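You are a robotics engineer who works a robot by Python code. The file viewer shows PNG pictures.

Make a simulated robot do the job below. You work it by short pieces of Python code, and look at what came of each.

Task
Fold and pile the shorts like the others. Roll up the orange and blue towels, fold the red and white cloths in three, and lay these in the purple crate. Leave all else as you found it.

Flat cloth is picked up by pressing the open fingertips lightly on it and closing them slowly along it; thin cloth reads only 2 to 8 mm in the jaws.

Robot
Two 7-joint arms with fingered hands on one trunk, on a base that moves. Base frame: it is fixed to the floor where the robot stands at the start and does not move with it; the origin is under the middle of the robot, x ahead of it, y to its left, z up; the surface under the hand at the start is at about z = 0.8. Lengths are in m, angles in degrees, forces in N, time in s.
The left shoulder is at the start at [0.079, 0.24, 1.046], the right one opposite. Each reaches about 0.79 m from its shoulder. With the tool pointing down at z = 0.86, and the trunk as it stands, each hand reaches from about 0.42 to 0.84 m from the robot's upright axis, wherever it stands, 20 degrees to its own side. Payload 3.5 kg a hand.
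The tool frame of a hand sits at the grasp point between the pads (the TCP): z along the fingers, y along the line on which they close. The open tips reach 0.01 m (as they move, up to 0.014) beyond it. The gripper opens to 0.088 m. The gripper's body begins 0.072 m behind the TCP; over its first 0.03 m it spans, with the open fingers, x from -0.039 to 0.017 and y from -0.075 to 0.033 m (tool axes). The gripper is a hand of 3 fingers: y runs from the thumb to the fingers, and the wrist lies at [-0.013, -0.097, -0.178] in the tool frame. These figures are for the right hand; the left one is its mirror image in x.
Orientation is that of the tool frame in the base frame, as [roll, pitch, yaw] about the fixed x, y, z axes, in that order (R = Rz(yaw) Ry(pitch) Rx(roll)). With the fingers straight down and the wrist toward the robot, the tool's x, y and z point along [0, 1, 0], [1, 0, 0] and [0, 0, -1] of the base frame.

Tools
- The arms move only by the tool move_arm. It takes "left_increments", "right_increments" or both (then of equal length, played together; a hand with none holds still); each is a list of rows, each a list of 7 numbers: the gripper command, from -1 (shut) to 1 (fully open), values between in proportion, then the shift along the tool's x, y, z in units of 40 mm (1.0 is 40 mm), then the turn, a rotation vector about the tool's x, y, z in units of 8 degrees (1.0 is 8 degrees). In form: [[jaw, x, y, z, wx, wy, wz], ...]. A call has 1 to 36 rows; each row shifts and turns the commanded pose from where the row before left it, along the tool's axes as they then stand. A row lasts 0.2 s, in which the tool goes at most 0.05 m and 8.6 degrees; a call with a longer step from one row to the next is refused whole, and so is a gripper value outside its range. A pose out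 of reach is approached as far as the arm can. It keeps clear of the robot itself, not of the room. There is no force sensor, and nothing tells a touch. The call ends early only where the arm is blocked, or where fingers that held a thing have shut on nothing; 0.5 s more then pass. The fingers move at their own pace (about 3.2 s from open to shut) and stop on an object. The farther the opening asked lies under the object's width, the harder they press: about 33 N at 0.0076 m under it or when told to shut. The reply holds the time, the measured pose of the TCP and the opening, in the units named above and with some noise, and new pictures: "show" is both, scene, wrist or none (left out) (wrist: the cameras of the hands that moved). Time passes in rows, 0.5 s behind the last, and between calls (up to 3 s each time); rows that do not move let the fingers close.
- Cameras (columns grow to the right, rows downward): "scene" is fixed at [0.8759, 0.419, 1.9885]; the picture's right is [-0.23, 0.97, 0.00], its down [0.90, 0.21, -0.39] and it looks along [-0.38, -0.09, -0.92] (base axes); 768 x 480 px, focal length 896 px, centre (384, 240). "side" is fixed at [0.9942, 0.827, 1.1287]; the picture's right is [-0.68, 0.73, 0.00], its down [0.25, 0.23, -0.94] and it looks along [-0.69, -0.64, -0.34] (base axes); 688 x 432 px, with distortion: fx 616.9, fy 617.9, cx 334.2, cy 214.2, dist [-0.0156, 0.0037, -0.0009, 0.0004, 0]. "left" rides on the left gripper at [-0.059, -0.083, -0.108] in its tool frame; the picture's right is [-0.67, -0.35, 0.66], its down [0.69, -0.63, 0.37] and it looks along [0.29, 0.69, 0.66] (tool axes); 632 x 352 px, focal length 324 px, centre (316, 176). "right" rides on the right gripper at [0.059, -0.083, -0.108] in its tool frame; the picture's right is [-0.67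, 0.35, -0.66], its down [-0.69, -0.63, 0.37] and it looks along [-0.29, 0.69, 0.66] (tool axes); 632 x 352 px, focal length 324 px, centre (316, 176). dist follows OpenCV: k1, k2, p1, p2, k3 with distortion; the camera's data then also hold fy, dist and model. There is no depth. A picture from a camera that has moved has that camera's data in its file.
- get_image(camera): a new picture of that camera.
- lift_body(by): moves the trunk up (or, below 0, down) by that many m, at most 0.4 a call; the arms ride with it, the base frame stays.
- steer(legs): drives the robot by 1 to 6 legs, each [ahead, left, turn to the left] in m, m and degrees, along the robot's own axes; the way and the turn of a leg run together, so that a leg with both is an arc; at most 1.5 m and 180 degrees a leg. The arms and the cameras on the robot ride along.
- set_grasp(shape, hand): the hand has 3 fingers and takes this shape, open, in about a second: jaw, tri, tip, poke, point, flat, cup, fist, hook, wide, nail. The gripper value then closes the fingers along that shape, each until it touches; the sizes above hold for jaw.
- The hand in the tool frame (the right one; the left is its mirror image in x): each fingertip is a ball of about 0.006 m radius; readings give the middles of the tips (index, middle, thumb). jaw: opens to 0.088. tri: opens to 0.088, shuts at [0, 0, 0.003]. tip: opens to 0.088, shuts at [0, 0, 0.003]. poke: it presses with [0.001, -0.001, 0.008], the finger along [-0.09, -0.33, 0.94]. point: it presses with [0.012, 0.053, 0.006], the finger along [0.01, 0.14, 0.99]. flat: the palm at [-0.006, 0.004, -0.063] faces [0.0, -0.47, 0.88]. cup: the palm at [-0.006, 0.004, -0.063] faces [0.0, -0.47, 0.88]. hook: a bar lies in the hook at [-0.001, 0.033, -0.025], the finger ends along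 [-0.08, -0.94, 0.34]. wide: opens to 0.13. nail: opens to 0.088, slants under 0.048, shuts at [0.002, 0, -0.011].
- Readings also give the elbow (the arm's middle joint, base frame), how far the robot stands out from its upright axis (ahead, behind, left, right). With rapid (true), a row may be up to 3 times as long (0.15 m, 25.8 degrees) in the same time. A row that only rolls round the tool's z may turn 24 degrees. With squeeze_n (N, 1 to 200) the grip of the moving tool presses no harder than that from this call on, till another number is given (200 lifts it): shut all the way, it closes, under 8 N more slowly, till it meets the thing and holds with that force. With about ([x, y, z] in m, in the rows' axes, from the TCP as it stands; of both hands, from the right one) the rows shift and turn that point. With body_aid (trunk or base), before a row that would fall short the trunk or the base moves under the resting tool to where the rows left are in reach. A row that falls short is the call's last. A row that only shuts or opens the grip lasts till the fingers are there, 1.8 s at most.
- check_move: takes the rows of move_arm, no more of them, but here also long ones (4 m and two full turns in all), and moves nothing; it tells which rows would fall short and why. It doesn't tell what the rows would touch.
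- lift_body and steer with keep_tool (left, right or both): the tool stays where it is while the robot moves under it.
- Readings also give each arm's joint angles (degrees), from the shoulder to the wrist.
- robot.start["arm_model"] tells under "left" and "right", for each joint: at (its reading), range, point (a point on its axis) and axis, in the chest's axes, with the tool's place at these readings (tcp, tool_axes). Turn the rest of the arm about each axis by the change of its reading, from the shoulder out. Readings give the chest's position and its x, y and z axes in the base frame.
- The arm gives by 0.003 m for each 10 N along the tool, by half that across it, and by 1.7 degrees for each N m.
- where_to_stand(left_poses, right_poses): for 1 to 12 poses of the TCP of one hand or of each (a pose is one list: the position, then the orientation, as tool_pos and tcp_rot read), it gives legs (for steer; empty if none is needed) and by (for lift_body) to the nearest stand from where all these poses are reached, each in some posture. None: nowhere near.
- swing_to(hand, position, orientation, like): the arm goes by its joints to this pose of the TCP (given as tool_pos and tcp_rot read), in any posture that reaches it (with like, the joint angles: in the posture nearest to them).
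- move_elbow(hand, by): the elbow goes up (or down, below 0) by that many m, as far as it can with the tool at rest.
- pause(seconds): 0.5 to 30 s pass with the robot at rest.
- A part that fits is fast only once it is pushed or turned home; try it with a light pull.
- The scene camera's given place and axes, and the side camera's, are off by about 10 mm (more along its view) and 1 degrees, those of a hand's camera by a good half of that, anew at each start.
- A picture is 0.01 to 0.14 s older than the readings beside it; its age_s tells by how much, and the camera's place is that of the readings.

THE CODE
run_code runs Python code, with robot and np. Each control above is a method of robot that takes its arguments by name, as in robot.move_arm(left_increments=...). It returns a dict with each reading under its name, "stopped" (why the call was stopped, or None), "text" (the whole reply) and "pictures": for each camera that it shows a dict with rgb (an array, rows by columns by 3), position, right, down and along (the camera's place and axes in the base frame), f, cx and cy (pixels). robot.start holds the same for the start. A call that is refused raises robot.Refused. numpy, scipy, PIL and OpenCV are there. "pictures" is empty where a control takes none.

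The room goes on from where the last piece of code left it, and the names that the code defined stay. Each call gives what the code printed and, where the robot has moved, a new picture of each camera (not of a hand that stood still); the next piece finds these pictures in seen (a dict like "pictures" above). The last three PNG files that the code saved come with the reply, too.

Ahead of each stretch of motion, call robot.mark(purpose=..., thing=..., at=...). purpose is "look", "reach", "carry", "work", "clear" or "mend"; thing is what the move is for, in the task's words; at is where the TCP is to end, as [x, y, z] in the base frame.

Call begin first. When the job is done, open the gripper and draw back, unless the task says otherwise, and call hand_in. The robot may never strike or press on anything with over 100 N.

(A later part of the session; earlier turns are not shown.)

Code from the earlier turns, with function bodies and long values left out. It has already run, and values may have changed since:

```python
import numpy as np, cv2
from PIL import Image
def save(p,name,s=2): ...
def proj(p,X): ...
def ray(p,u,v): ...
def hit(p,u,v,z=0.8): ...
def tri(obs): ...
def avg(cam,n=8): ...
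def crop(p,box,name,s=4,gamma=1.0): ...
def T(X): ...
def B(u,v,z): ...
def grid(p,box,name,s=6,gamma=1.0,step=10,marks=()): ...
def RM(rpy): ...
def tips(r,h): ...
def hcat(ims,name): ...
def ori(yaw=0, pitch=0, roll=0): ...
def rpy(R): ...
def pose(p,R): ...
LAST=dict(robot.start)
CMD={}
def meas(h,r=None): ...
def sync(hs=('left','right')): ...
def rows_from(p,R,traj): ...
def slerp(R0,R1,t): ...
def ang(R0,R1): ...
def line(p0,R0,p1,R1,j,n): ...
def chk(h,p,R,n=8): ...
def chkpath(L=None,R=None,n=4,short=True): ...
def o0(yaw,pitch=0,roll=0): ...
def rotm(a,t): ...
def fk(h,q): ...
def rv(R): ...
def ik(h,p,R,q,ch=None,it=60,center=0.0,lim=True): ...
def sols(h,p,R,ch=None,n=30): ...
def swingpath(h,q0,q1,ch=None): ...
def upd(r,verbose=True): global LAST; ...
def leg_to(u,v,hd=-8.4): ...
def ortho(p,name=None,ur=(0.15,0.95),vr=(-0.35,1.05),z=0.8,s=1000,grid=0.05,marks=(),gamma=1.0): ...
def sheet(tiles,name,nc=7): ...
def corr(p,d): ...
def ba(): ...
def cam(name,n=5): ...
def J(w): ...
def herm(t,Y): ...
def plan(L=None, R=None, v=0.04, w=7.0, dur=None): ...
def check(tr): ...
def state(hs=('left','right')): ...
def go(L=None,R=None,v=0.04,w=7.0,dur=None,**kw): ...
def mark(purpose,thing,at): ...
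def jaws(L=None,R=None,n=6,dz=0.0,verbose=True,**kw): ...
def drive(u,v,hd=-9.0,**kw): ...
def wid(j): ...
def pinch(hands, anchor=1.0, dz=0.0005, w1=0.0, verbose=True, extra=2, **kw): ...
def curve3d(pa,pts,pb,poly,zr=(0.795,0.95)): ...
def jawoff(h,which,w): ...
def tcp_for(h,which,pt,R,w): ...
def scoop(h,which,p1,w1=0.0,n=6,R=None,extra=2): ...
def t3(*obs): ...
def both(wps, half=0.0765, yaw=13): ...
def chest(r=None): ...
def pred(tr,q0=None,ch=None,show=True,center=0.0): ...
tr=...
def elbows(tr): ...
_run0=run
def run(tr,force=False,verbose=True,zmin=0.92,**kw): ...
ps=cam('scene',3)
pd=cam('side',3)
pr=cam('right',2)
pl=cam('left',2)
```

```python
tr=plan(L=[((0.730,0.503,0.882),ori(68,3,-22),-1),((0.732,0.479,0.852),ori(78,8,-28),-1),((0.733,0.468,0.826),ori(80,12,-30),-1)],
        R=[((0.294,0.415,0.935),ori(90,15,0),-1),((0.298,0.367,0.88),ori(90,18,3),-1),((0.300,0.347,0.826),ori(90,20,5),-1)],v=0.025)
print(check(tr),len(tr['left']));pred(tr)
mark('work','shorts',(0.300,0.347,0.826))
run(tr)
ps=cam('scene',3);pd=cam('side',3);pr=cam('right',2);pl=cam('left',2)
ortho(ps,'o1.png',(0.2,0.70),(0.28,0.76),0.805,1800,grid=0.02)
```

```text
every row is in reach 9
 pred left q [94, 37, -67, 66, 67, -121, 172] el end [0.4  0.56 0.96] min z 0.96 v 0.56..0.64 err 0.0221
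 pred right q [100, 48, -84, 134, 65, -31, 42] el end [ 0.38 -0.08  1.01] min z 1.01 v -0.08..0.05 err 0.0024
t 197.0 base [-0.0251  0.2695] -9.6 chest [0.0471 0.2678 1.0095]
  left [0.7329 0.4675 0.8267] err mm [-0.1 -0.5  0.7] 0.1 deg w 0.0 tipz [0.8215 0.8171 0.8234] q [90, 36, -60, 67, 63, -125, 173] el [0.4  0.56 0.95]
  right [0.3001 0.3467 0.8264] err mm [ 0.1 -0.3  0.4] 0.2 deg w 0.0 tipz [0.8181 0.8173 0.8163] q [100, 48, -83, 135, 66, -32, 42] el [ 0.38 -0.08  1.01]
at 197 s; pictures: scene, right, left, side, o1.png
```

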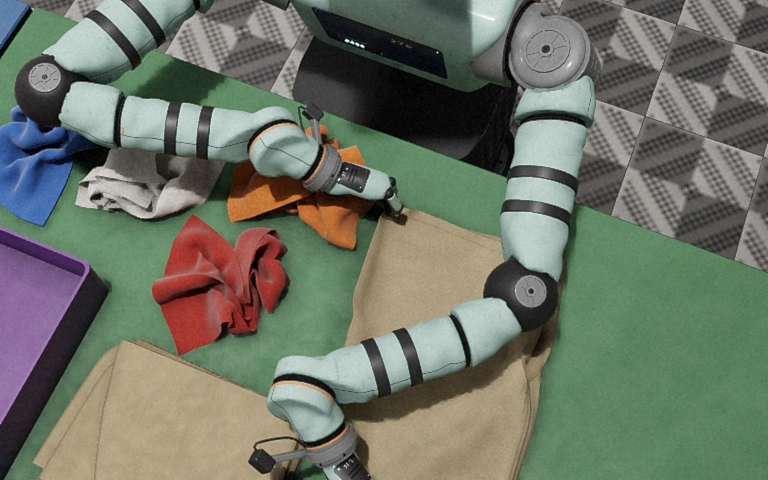

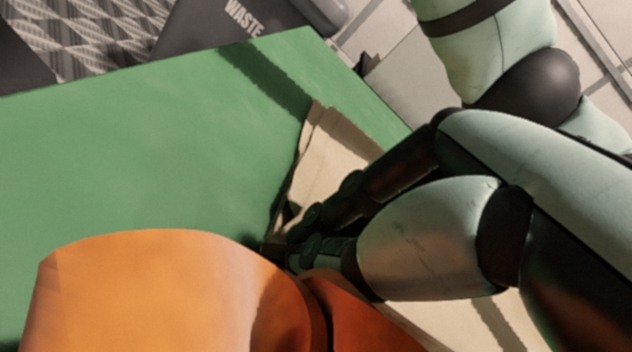

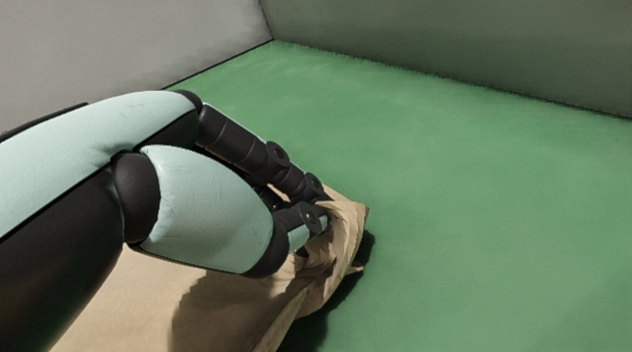

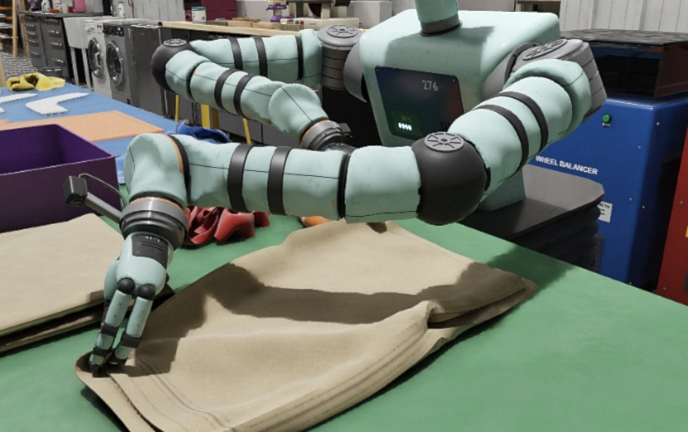

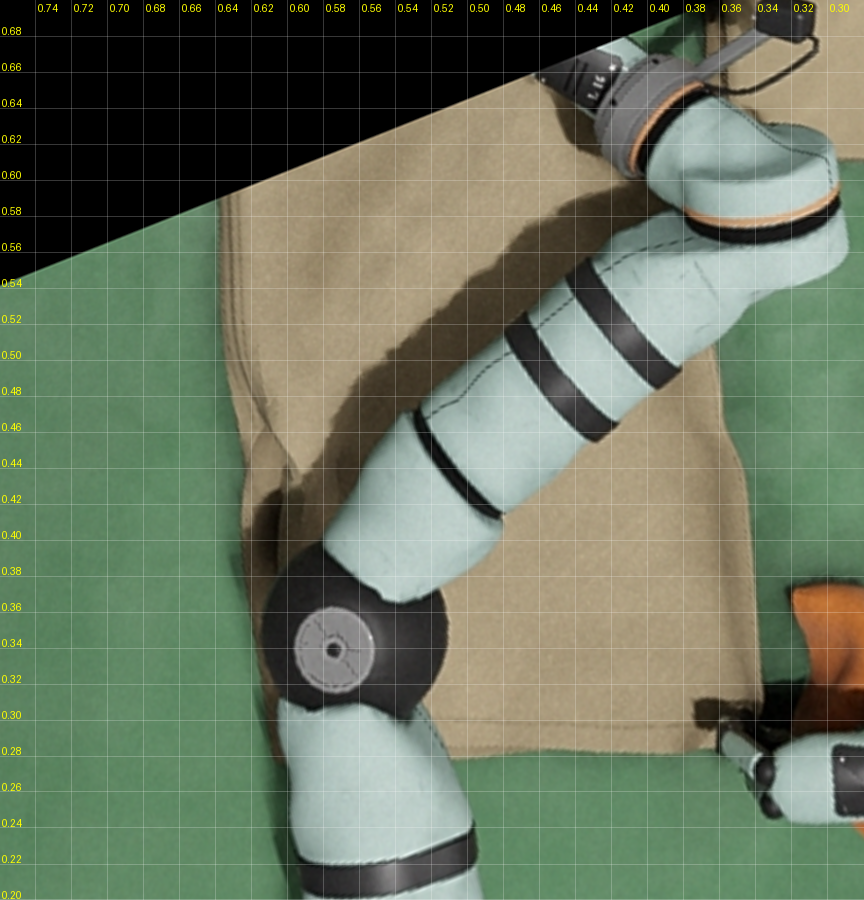

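```python
grid(pl,(160,130,460,352),'l.png',4,1.0,20)
grid(pd,(60,200,600,432),'s.png',2.7,1.0,20)
seam=[(0.59,0.630),(0.55,0.629),(0.50,0.623),(0.47,0.612),(0.44,0.597)]
poly=proj(ps,np.array([B(u,v,0.805) for u,v in seam]))
print(poly)
```

```text
[[510.59298034 476.81176198]
 [519.67782296 447.31248392]
 [527.30704263 410.12615507]
 [526.50259031 386.35341807]
 [522.90036738 361.99570834]]
at 197 s; pictures: l.png, s.png
```

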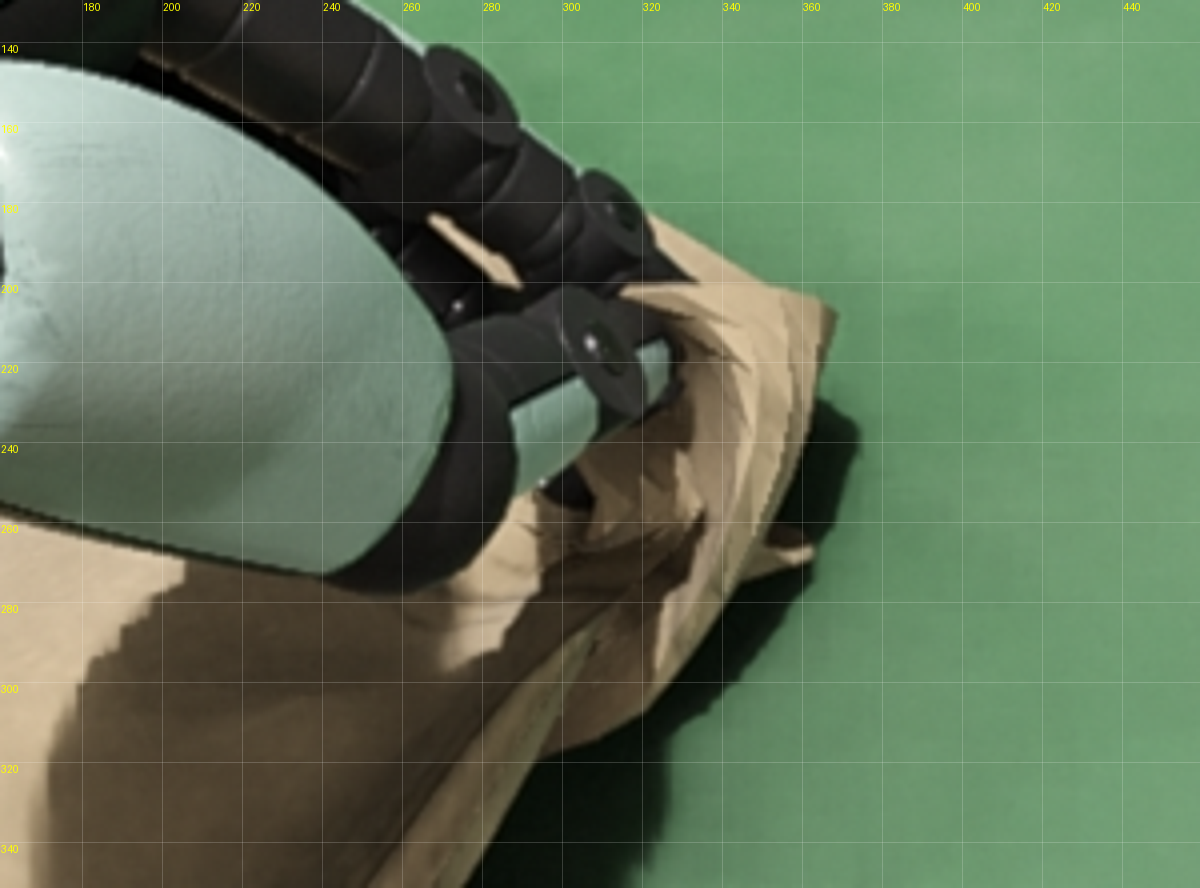

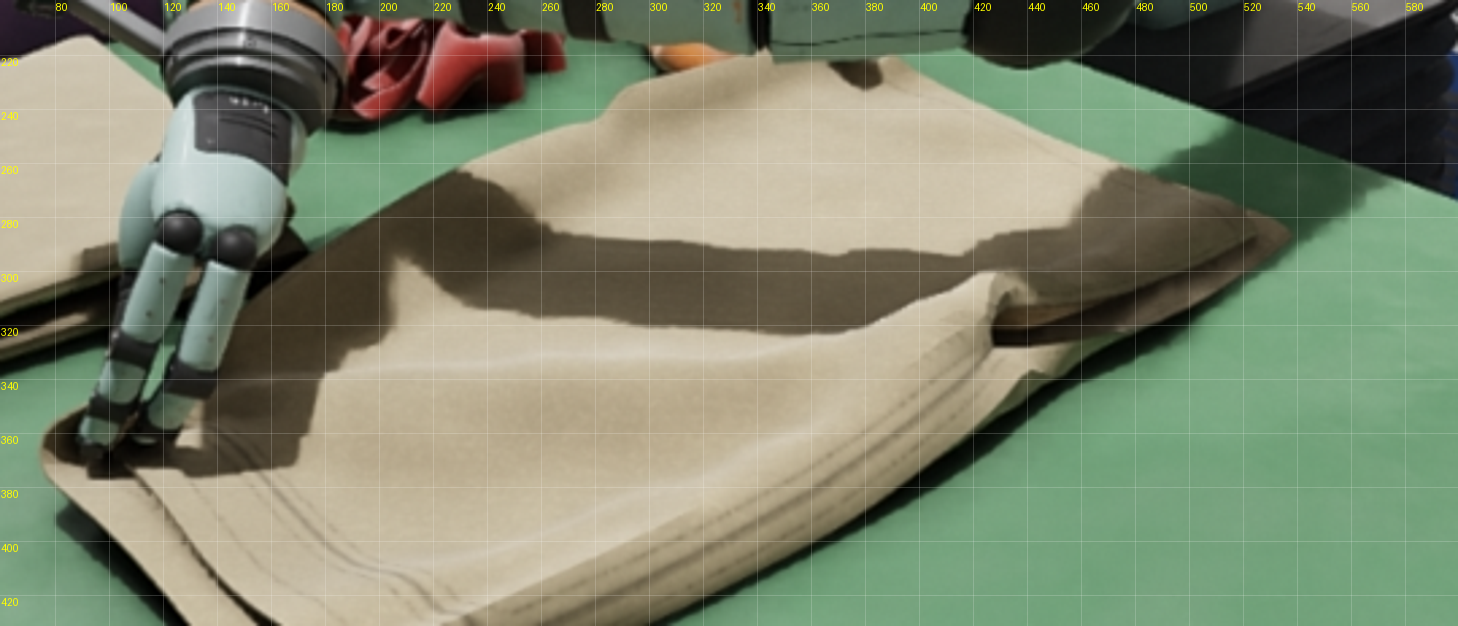

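```python
mark('clear','shorts',(0.31,0.345,0.88))
tr={'left':[(B(0.733,0.468+0.001*k,0.826-0.0012*k),CMD['left'][1],J(0.005*k)) for k in range(1,6)],
    'right':[(B(0.300,0.347+0.0005*k,0.826-0.001*k),CMD['right'][1],J(0.004*k)) for k in range(1,6)]}
run(tr,force=True,verbose=False)
tr=plan(L=[((0.715,0.465,0.875),ori(72,8,-26),J(0.035)),((0.62,0.60,0.94),ori(20,0,-5),J(0.06))],
        R=[((0.302,0.338,0.875),ori(88,15,5),J(0.025)),((0.42,0.30,0.94),ori(40,0,0),J(0.06))],v=0.035,w=8)
print(check(tr),len(tr['left']));pred(tr)
run(tr)
ps=cam('scene',3);pd=cam('side',3);pr=cam('right',2);pl=cam('left',2)
ortho(ps,'o1.png',(0.2,0.70),(0.28,0.76),0.805,1800,grid=0.02)
grid(pd,(60,200,600,432),'s.png',2.7,1.0,20)
```

```text
every row is in reach 11
 pred left q [73, 71, -23, 96, 94, -113, 90] el end [0.3  0.73 0.98] min z 0.93 v 0.56..0.73 err 0.0019
 pred right q [137, 51, -90, 123, 100, -65, 86] el end [ 0.34 -0.05  1.18] min z 1.03 v -0.08..-0.05 err 0.0019
t 202.7 base [-0.0251  0.2695] -9.6 chest [0.0468 0.2686 1.0098]
  left [0.6202 0.5996 0.9394] err mm [ 0.2 -0.4 -0.6] 0.2 deg w 0.0598 tipz [0.9311 0.9301 0.9298] q [70, 63, -13, 97, 93, -124, 92] el [0.31 0.72 0.95]
  right [0.4198 0.3003 0.9399] err mm [-0.2  0.3 -0.1] 0.0 deg w 0.0579 tipz [0.9309 0.9311 0.9315] q [137, 52, -89, 124, 100, -66, 87] el [ 0.34 -0.05  1.18]
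at 203 s; pictures: scene, right, left, side, o1.png, s.png
```

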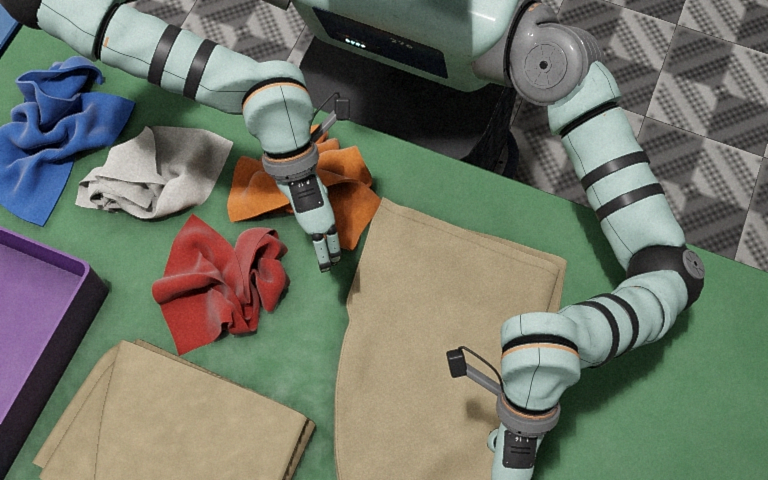

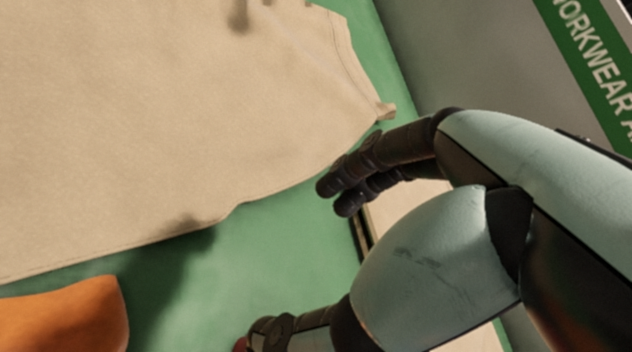

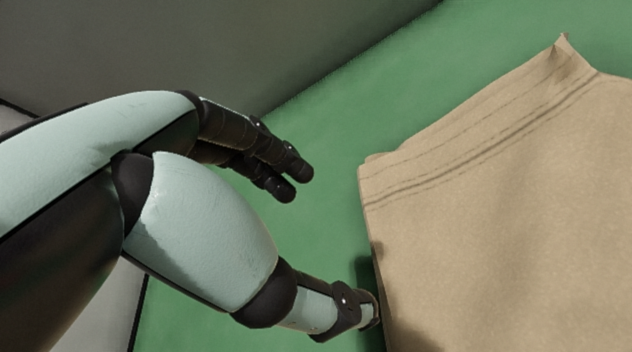

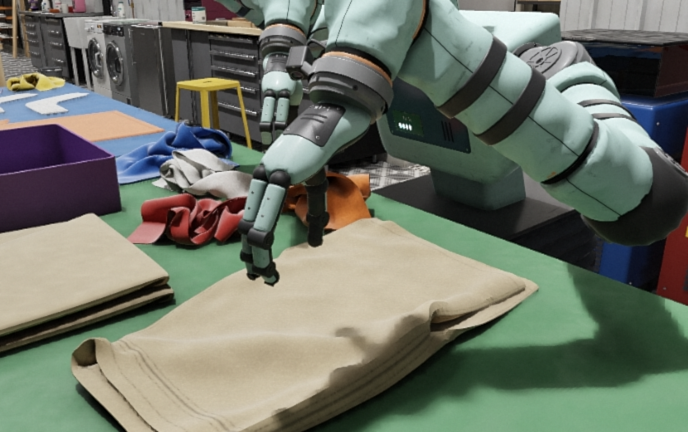

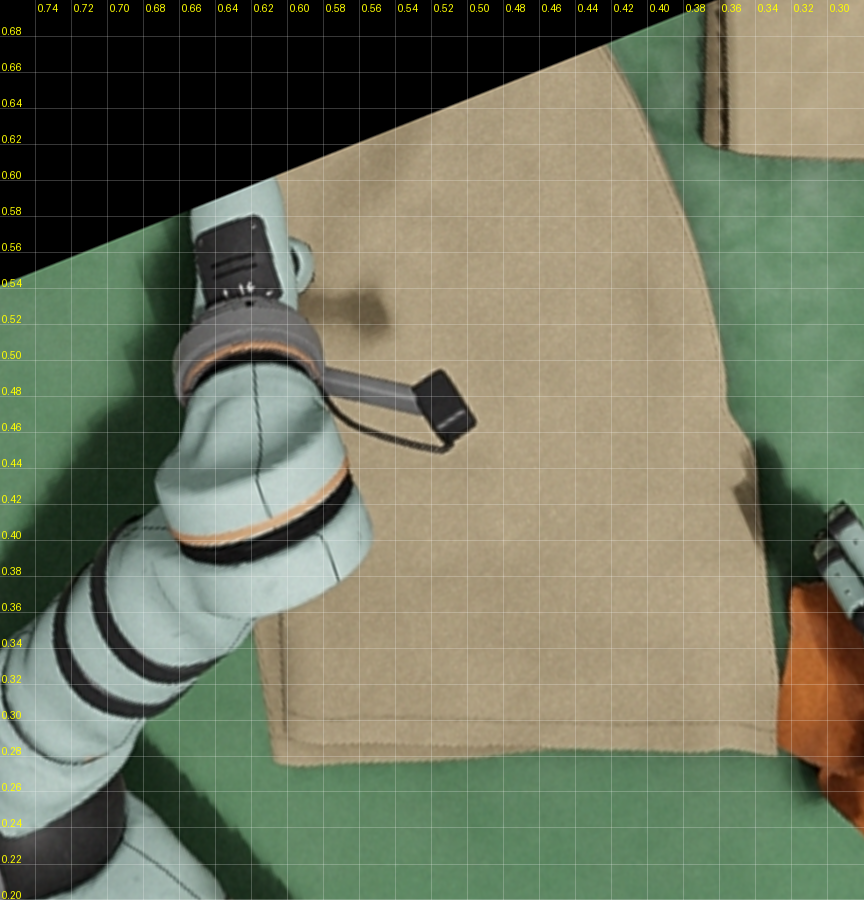

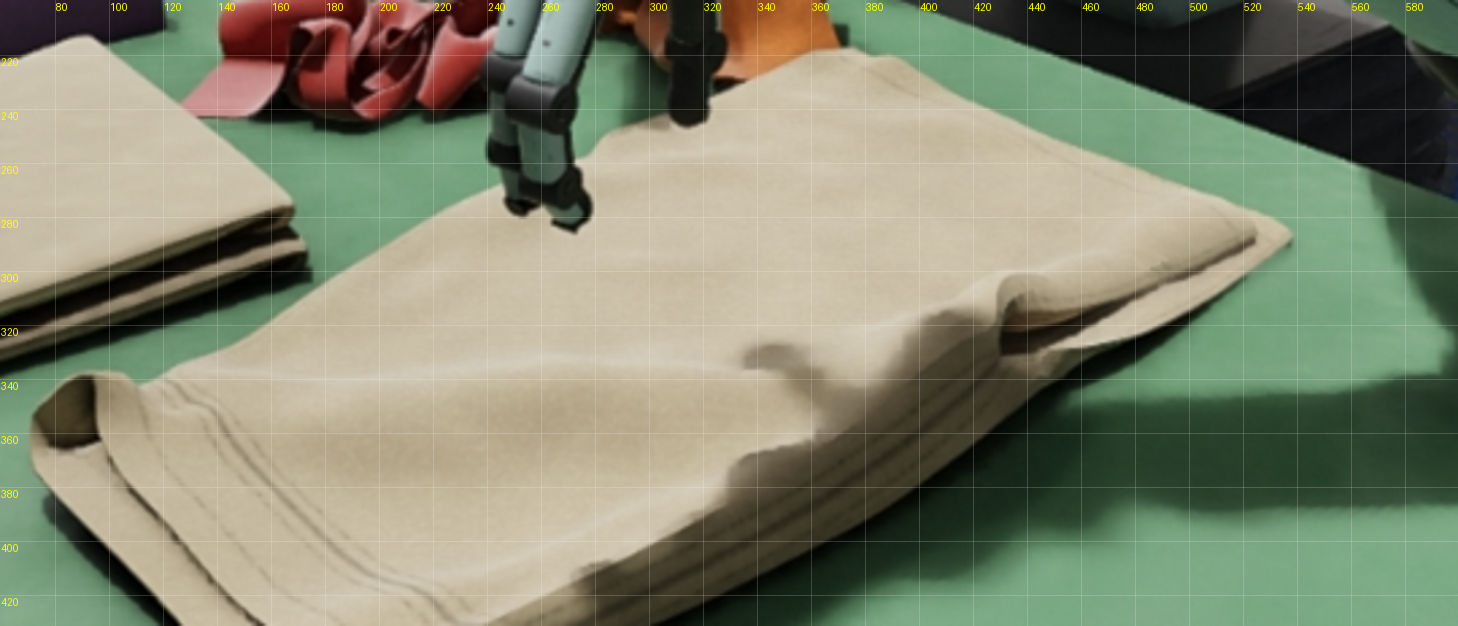

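```python
ortho(pl,'o2.png',(0.56,0.82),(0.38,0.70),0.812,2500,grid=0.02)
ortho(ps,'o1.png',(0.55,0.86),(0.0,0.42),0.83,2200,grid=0.02)
tr=plan(L=[((0.49,0.583,0.86),ori(-3,0,0),J(0.072)),((0.473,0.582,0.822),ori(-5,0,0),J(0.072))],
        R=[((0.468,0.395,0.865),ori(13,0,0),J(0.072)),((0.471,0.402,0.822),ori(10,0,0),J(0.072))],v=0.035,w=8)
print(check(tr),len(tr['left']));pred(tr)
```

```text
every row is in reach 8
 pred left q [27, 61, 9, 131, 90, -111, 70] el end [0.18 0.76 0.86] min z 0.86 v 0.72..0.77 err 0.0001
 pred right q [135, 17, -103, 96, 93, -74, 126] el end [0.37 0.12 1.13] min z 1.13 v -0.04..0.12 err 0.0002
at 203 s; pictures: scene, side, o2.png, o1.png
```

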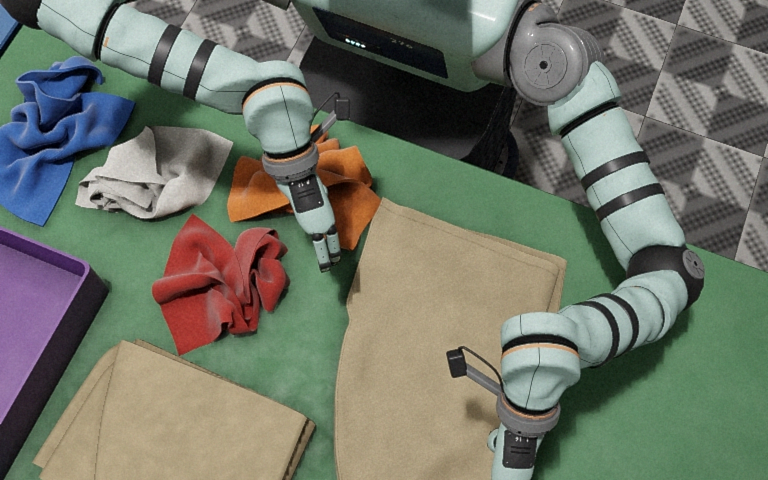

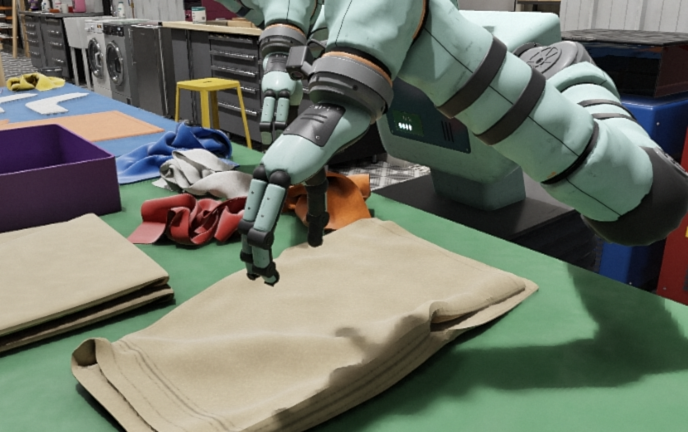

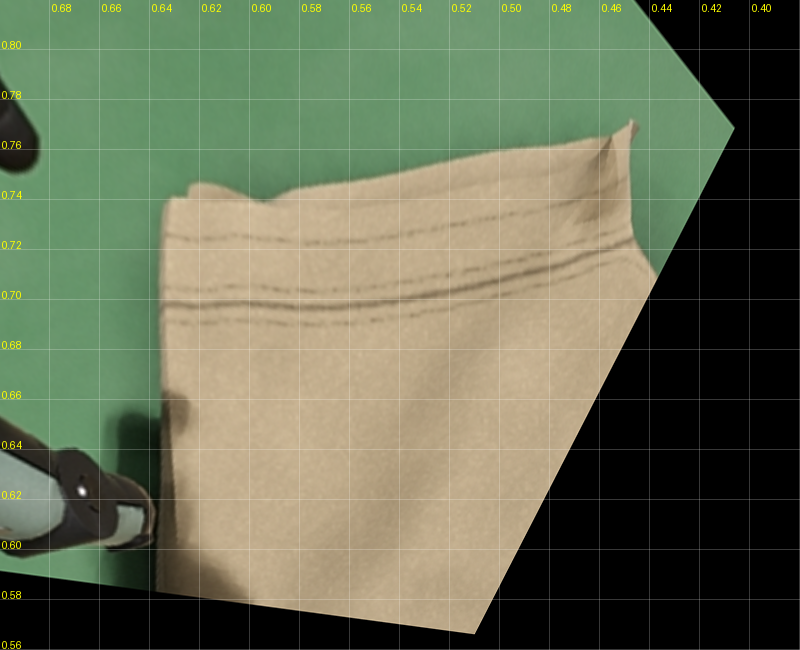

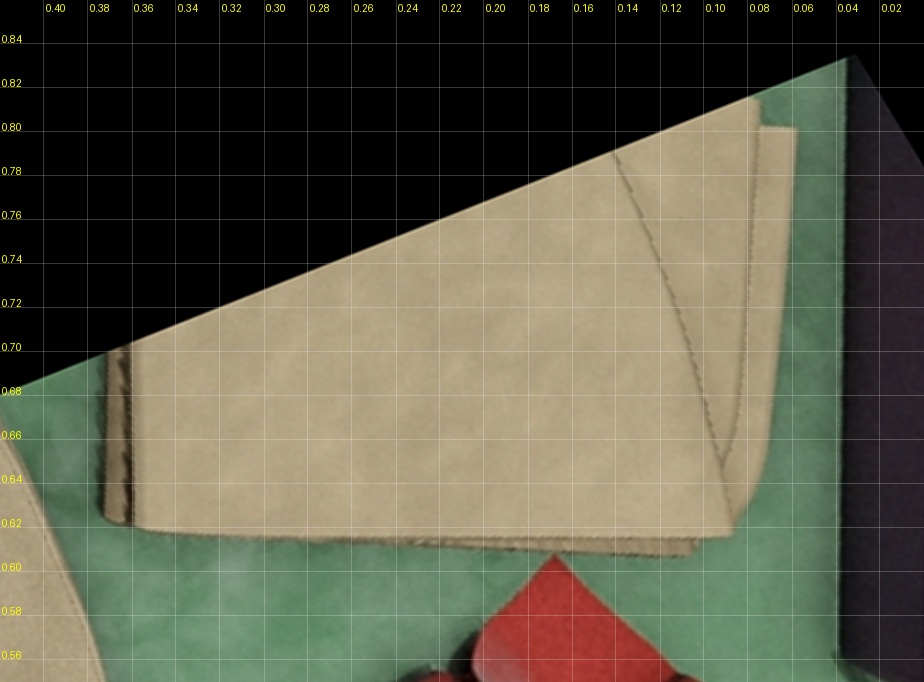

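```python
mark('reach','shorts',(0.48,0.49,0.811))
r=robot.move_elbow(hand='left',by=0.14);upd(r,False)
W=J(0.072)
tr=plan(L=[((0.495,0.583,0.86),ori(-3,0,0),W),((0.480,0.582,0.825),ori(-5,0,0),W),((0.480,0.582,0.811),ori(-5,0,0),W)],
        R=[((0.472,0.395,0.865),ori(13,0,0),W),((0.479,0.404,0.825),ori(10,0,0),W),((0.479,0.404,0.811),ori(10,0,0),W)],v=[0.04,0.025,0.008],w=8)
print(check(tr),len(tr['left']));pred(tr)
run(tr)
pd=cam('side',2);grid(pd,(60,140,600,432),'s.png',2.5,1.0,20)
```

```text
every row is in reach 9
 pred left q [88, 105, -81, 132, 74, -55, 76] el end [0.18 0.78 1.08] min z 1.08 v 0.75..0.78 err 0.0001
 pred right q [134, 16, -104, 94, 92, -73, 125] el end [0.37 0.12 1.13] min z 1.13 v -0.04..0.12 err 0.0002
t 206.6 base [-0.0251  0.2695] -9.6 chest [0.0447 0.2691 1.0104]
  left [0.4789 0.5812 0.813 ] err mm [-1.1 -0.8  2. ] 0.5 deg w 0.0723 tipz [0.8048 0.8041 0.804 ] q [86, 105, -78, 133, 74, -56, 77] el [0.18 0.79 1.08]
  right [0.4786 0.404  0.8132] err mm [-0.4 -0.   2.2] 0.2 deg w 0.0701 tipz [0.8044 0.805  0.8046] q [134, 17, -104, 94, 92, -74, 126] el [0.37 0.12 1.13]
at 207 s; pictures: scene, right, left, side, s.png
```

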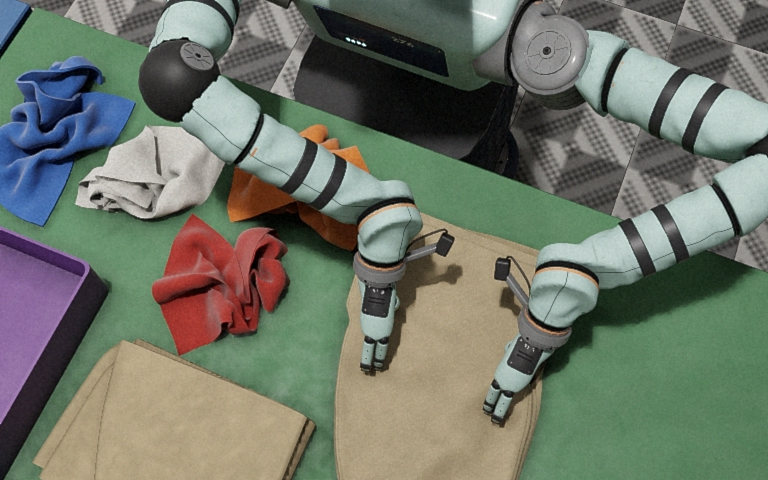

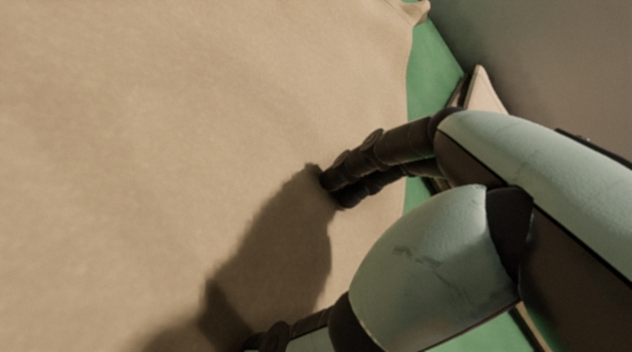

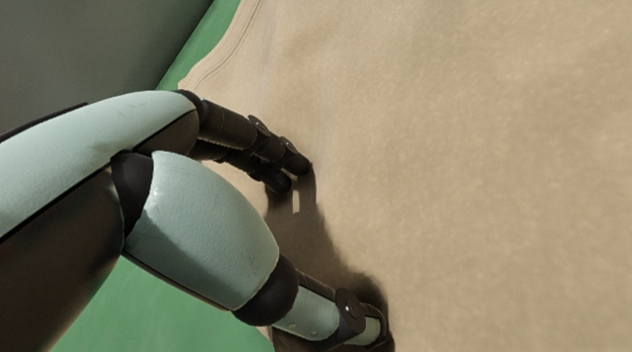

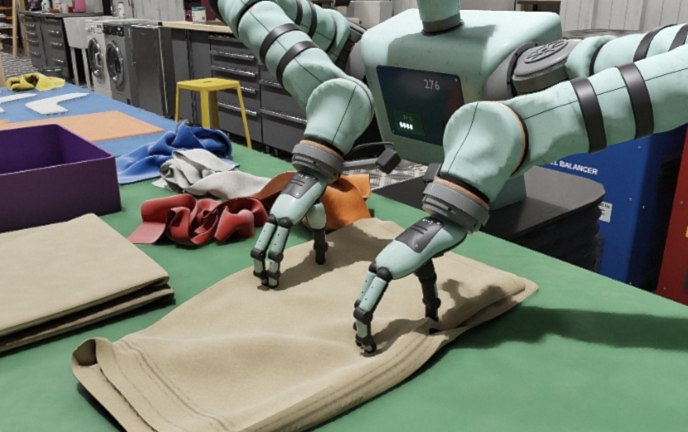

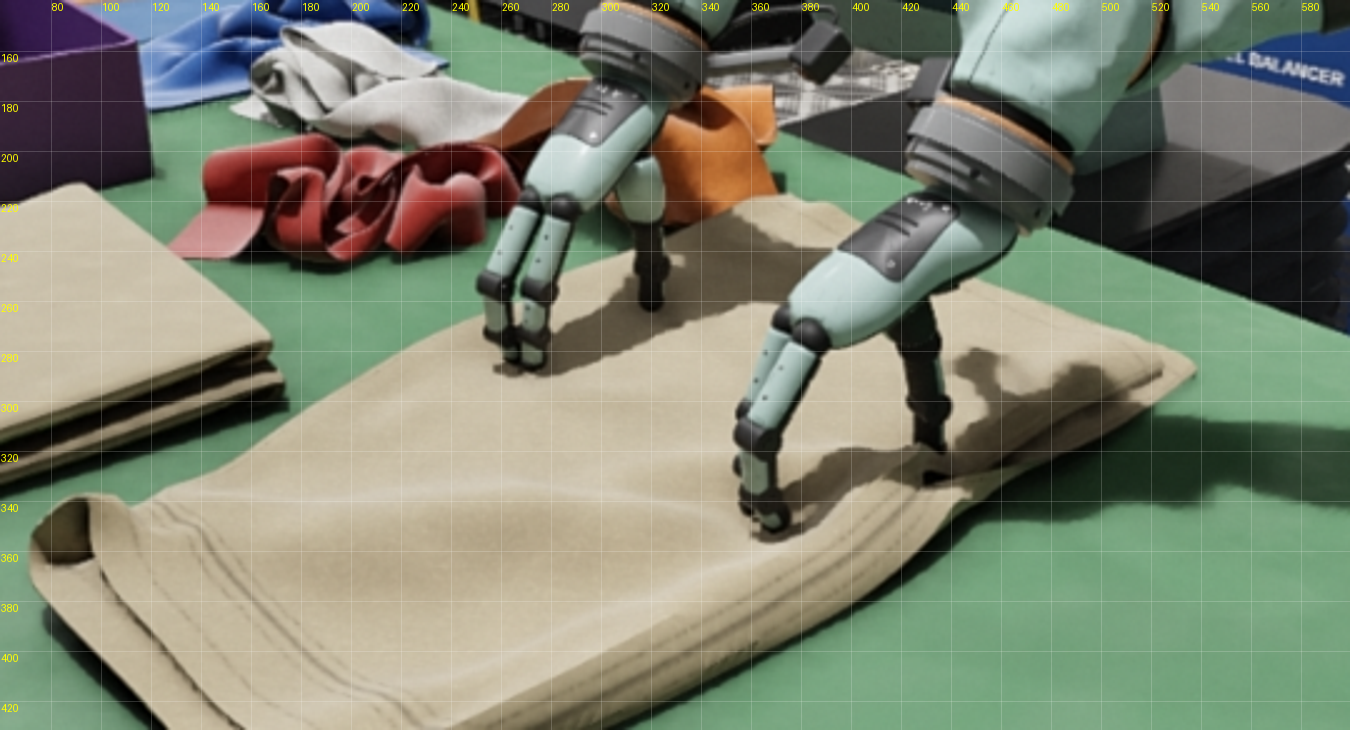

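```python
mark('work','shorts',(0.48,0.49,0.8115))
pinch(['left','right'],anchor=0.0,dz=0.0008,extra=3)
pd=cam('side',2);grid(pd,(60,140,600,432),'s.png',2.5,1.0,20)
```

```text
t 215.8 base [-0.0251  0.2695] -9.6 chest [0.0455 0.2691 1.0101]
  left [0.4796 0.5808 0.8137] err mm [-0.4 -1.2  1.9] 0.4 deg w 0.008 tipz [0.8048 0.8052 0.8074] q [86, 106, -78, 133, 74, -56, 77] el [0.18 0.79 1.08]
  right [0.4788 0.4043 0.8139] err mm [-0.2  0.3  2.1] 0.1 deg w 0.008 tipz [0.8054 0.8054 0.8083] q [134, 17, -103, 94, 92, -74, 125] el [0.37 0.12 1.13]
at 216 s; pictures: scene, right, left, side, s.png
```

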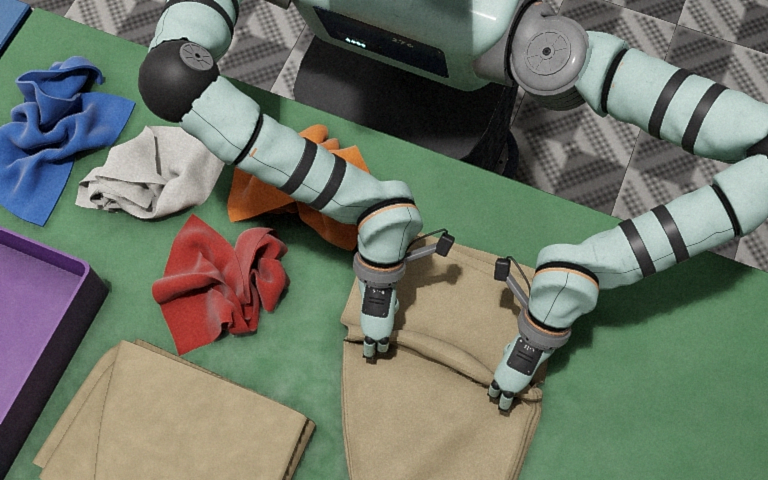

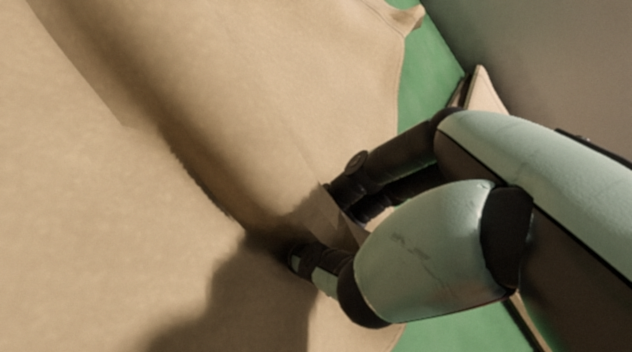

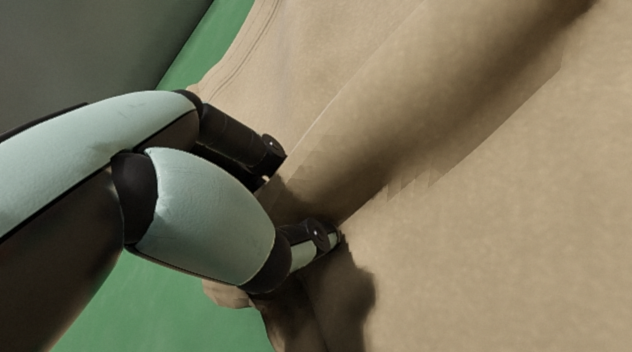

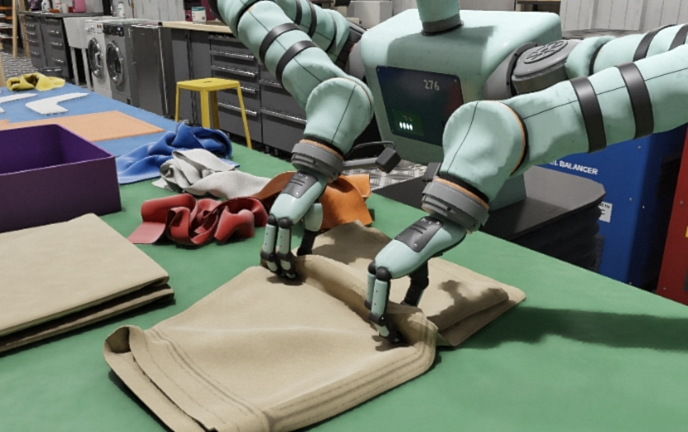

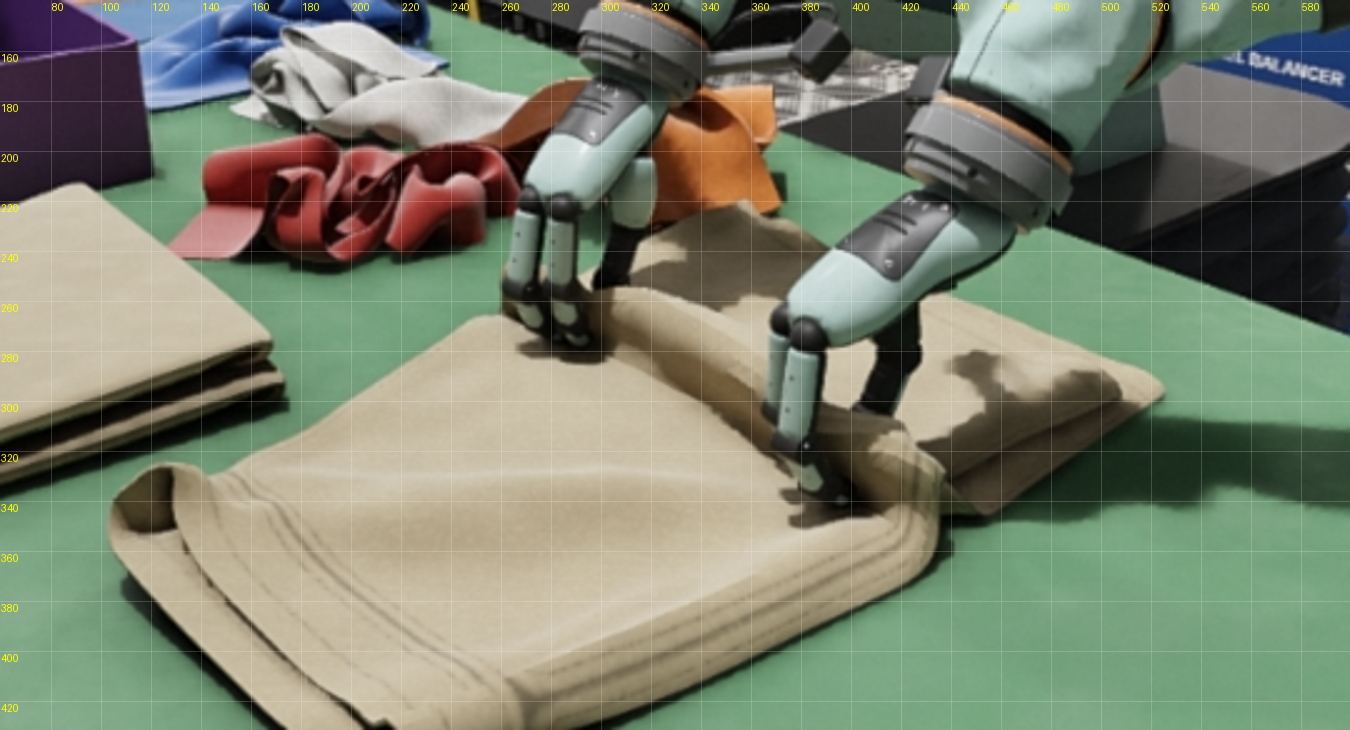

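```python
mark('carry','shorts',(0.50,0.49,0.98))
tr=plan(L=[((0.481,0.582,0.87),ori(-5,0,0),-1),((0.50,0.582,0.98),ori(-8,8,0),-1)],
        R=[((0.480,0.404,0.87),ori(10,0,0),-1),((0.499,0.404,0.98),ori(10,8,0),-1)],v=[0.018,0.028])
print(check(tr),len(tr['left']));pred(tr)
run(tr)
pd=cam('side',2);grid(pd,(160,40,600,400),'s.png',2.5,1.0,20)
```

```text
every row is in reach 10
 pred left q [102, 110, -65, 125, 105, -69, 60] el end [0.16 0.78 1.11] min z 1.08 v 0.78..0.79 err 0.0033
 pred right q [147, 25, -96, 91, 106, -80, 114] el end [0.34 0.09 1.21] min z 1.13 v 0.09..0.12 err 0.0033
t 218.2 base [-0.0251  0.2695] -9.6 chest [0.0467 0.2695 1.009 ]
  left [0.4996 0.5811 0.9806] err mm [-0.4 -0.9  0.6] 0.1 deg w 0.0077 tipz [0.9732 0.9729 0.9742] q [100, 111, -62, 126, 106, -70, 61] el [0.15 0.78 1.11]
  right [0.4989 0.4041 0.981 ] err mm [-0.1  0.1  1. ] 0.1 deg w 0.0067 tipz [0.9741 0.9738 0.9729] q [148, 26, -96, 92, 106, -80, 115] el [0.33 0.09 1.21]
at 219 s; pictures: scene, right, left, side, s.png
```

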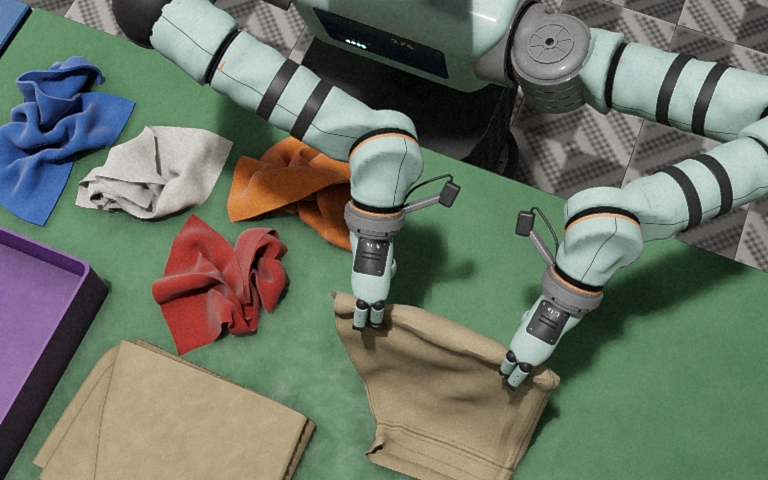

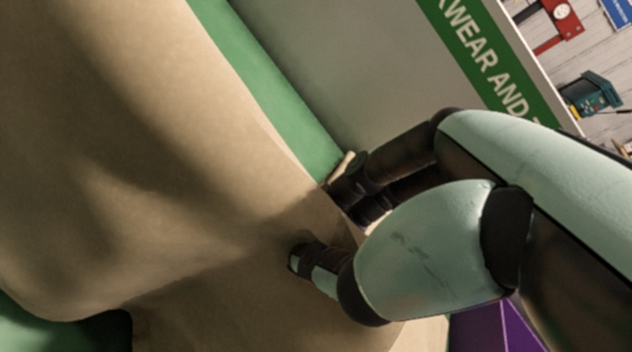

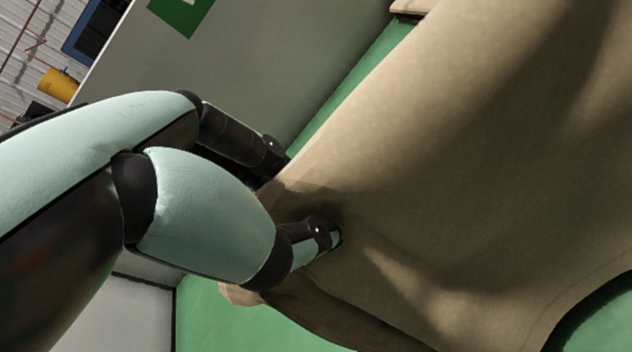

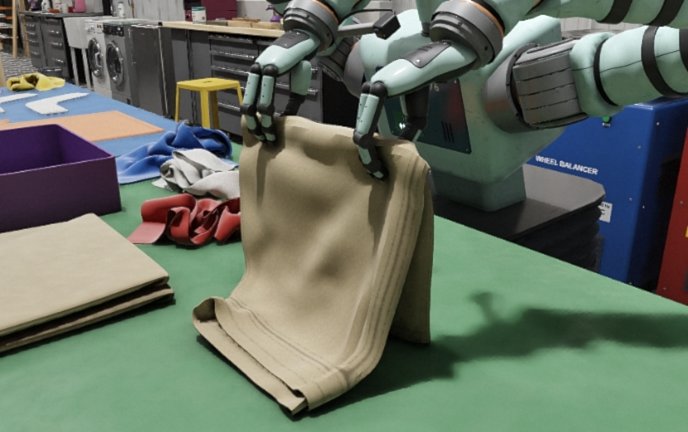

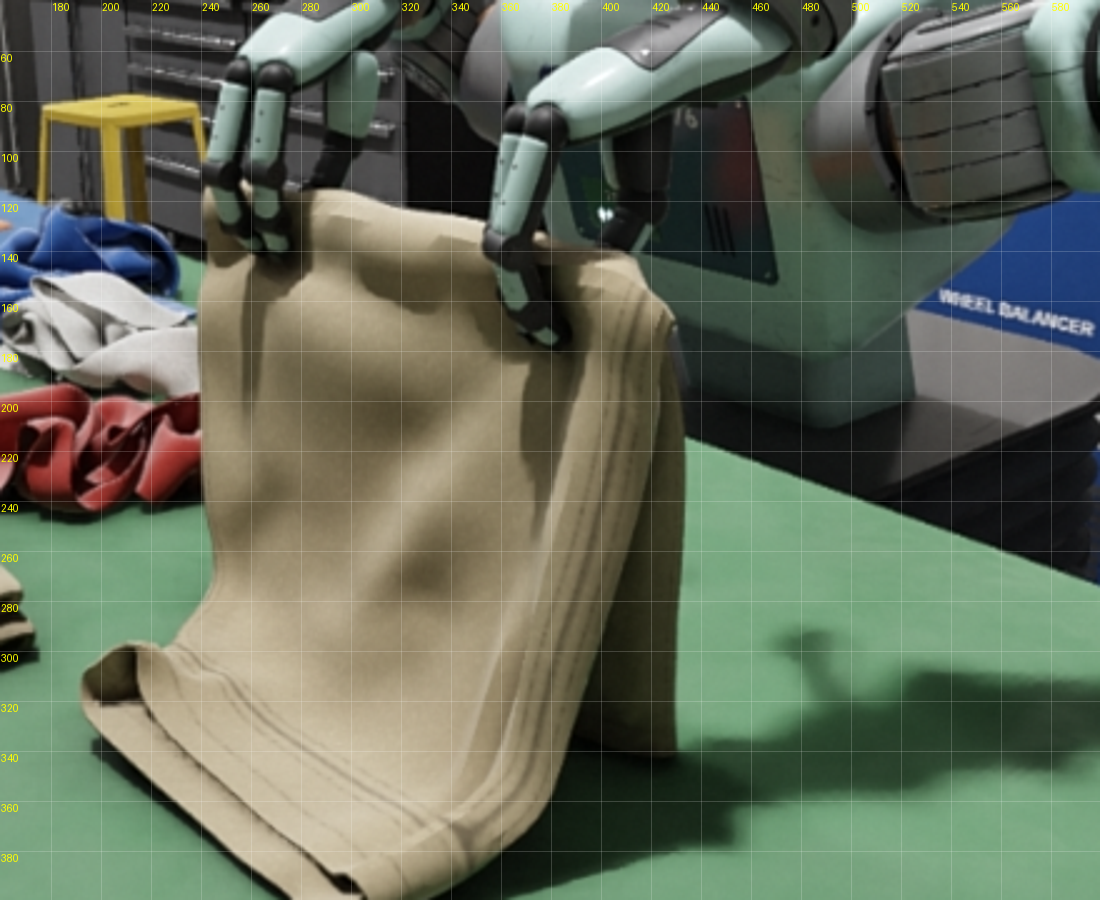

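```python
def two(wps,half=0.089,yl=-10,yr=10):
    L=[];R=[]
    for w in wps:
        j=w[4] if len(w)>4 else None
        L.append(((w[0],w[1]+half,w[2]),ori(yl,w[3]),j));R.append(((w[0],w[1]-half,w[2]),ori(yr,w[3]),j))
    return dict(L=L,R=R)
tr=plan(**two([(0.54,0.485,1.07,20),(0.61,0.40,1.115,35),(0.70,0.272,1.115,48)]),v=0.032)
print(check(tr),len(tr['left']));o=pred(tr)
mark('carry','shorts',(0.725,0.218,1.115))
if run(tr): drive(0.0,0.216,-8.6)
pd=cam('side',2);ps=cam('scene',2)
```

```text
every row is in reach 14
 pred left q [109, 60, -59, 97, 49, -69, 87] el end [0.37 0.64 1.08] min z 1.08 v 0.64..0.78 err 0.0034
 pred right q [136, 59, -99, 94, 47, -54, 107] el end [ 0.33 -0.09  1.17] min z 1.17 v -0.09..0.09 err 0.0034
t 223.0 base [-0.0251  0.2695] -9.6 chest [0.0479 0.2677 1.0092]
  left [0.7005 0.3593 1.1145] err mm [ 0.5 -1.7 -0.5] 0.4 deg w 0.0045 tipz [1.1146 1.1126 1.1046] q [112, 61, -64, 98, 49, -68, 89] el [0.36 0.65 1.09]
  right [0.7002 0.1815 1.1148] err mm [ 0.2 -1.5 -0.2] 0.2 deg w 0.0067 tipz [1.1153 1.1153 1.1049] q [136, 60, -98, 95, 47, -55, 107] el [ 0.33 -0.09  1.18]
t 224.6 base [-0.0026  0.2148] -8.4 chest [0.0736 0.215  1.0091]
  left [0.7239 0.3178 1.1153] err mm [0. 0. 0.] 0.0 deg w 0.0048 tipz [1.1154 1.1131 1.1061] q [112, 61, -64, 98, 49, -68, 90] el [0.38 0.6  1.09]
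  right [0.7267 0.1395 1.1151] err mm [0. 0. 0.] 0.0 deg w 0.0067 tipz [1.1156 1.1156 1.1052] q [136, 60, -98, 96, 47, -55, 107] el [ 0.36 -0.14  1.18]
at 225 s; pictures: scene, right, left, side
```

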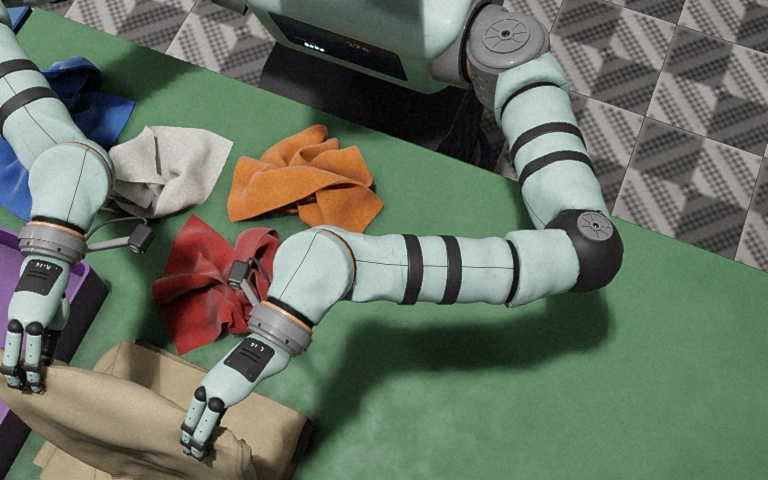

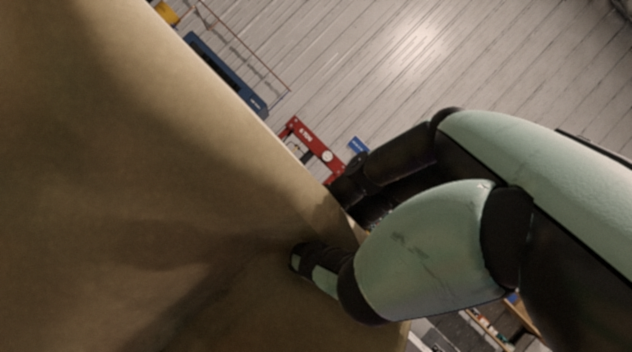

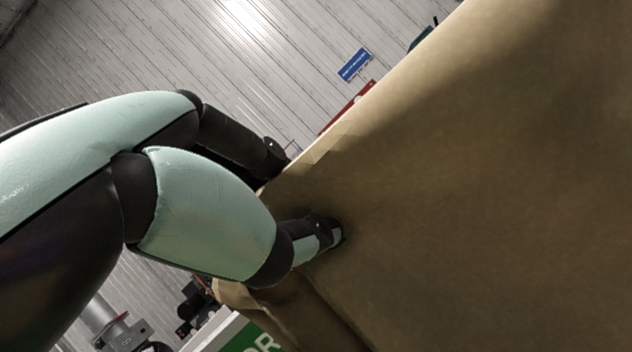

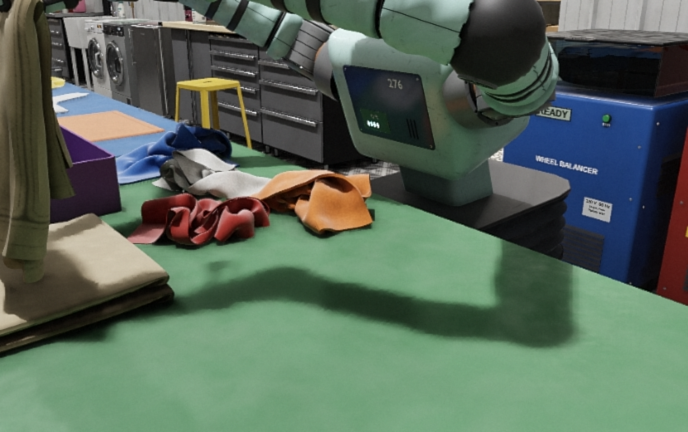

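```python
pd=cam('side',4);ps=cam('scene',4)
grid(pd,(0,0,200,360),'s.png',3.5,1.4,20)
grid(ps,(0,320,330,480),'o1.png',4,1.2,20)
def hitv(p,x,y,v):
    a=T(hit(p,x,y,0.8));b=T(hit(p,x,y,1.0));t=(v-a[1])/(b[1]-a[1]);return a+t*(b-a)
for px in [(25,283),(42,278),(72,195),(50,198),(25,150),(25,30)]:
    print(px,[hitv(pd,*px,v).round(3).tolist() for v in (0.372,0.33)])
```

```text
(25, 283) [[0.768, 0.372, 0.873], [0.761, 0.33, 0.855]]
(42, 278) [[0.753, 0.372, 0.874], [0.745, 0.33, 0.856]]
(72, 195) [[0.713, 0.372, 0.949], [0.703, 0.33, 0.936]]
(50, 198) [[0.733, 0.372, 0.95], [0.724, 0.33, 0.938]]
(25, 150) [[0.747, 0.372, 0.998], [0.739, 0.33, 0.989]]
(25, 30) [[0.73, 0.372, 1.101], [0.72, 0.33, 1.099]]
at 229 s; pictures: s.png, o1.png
```

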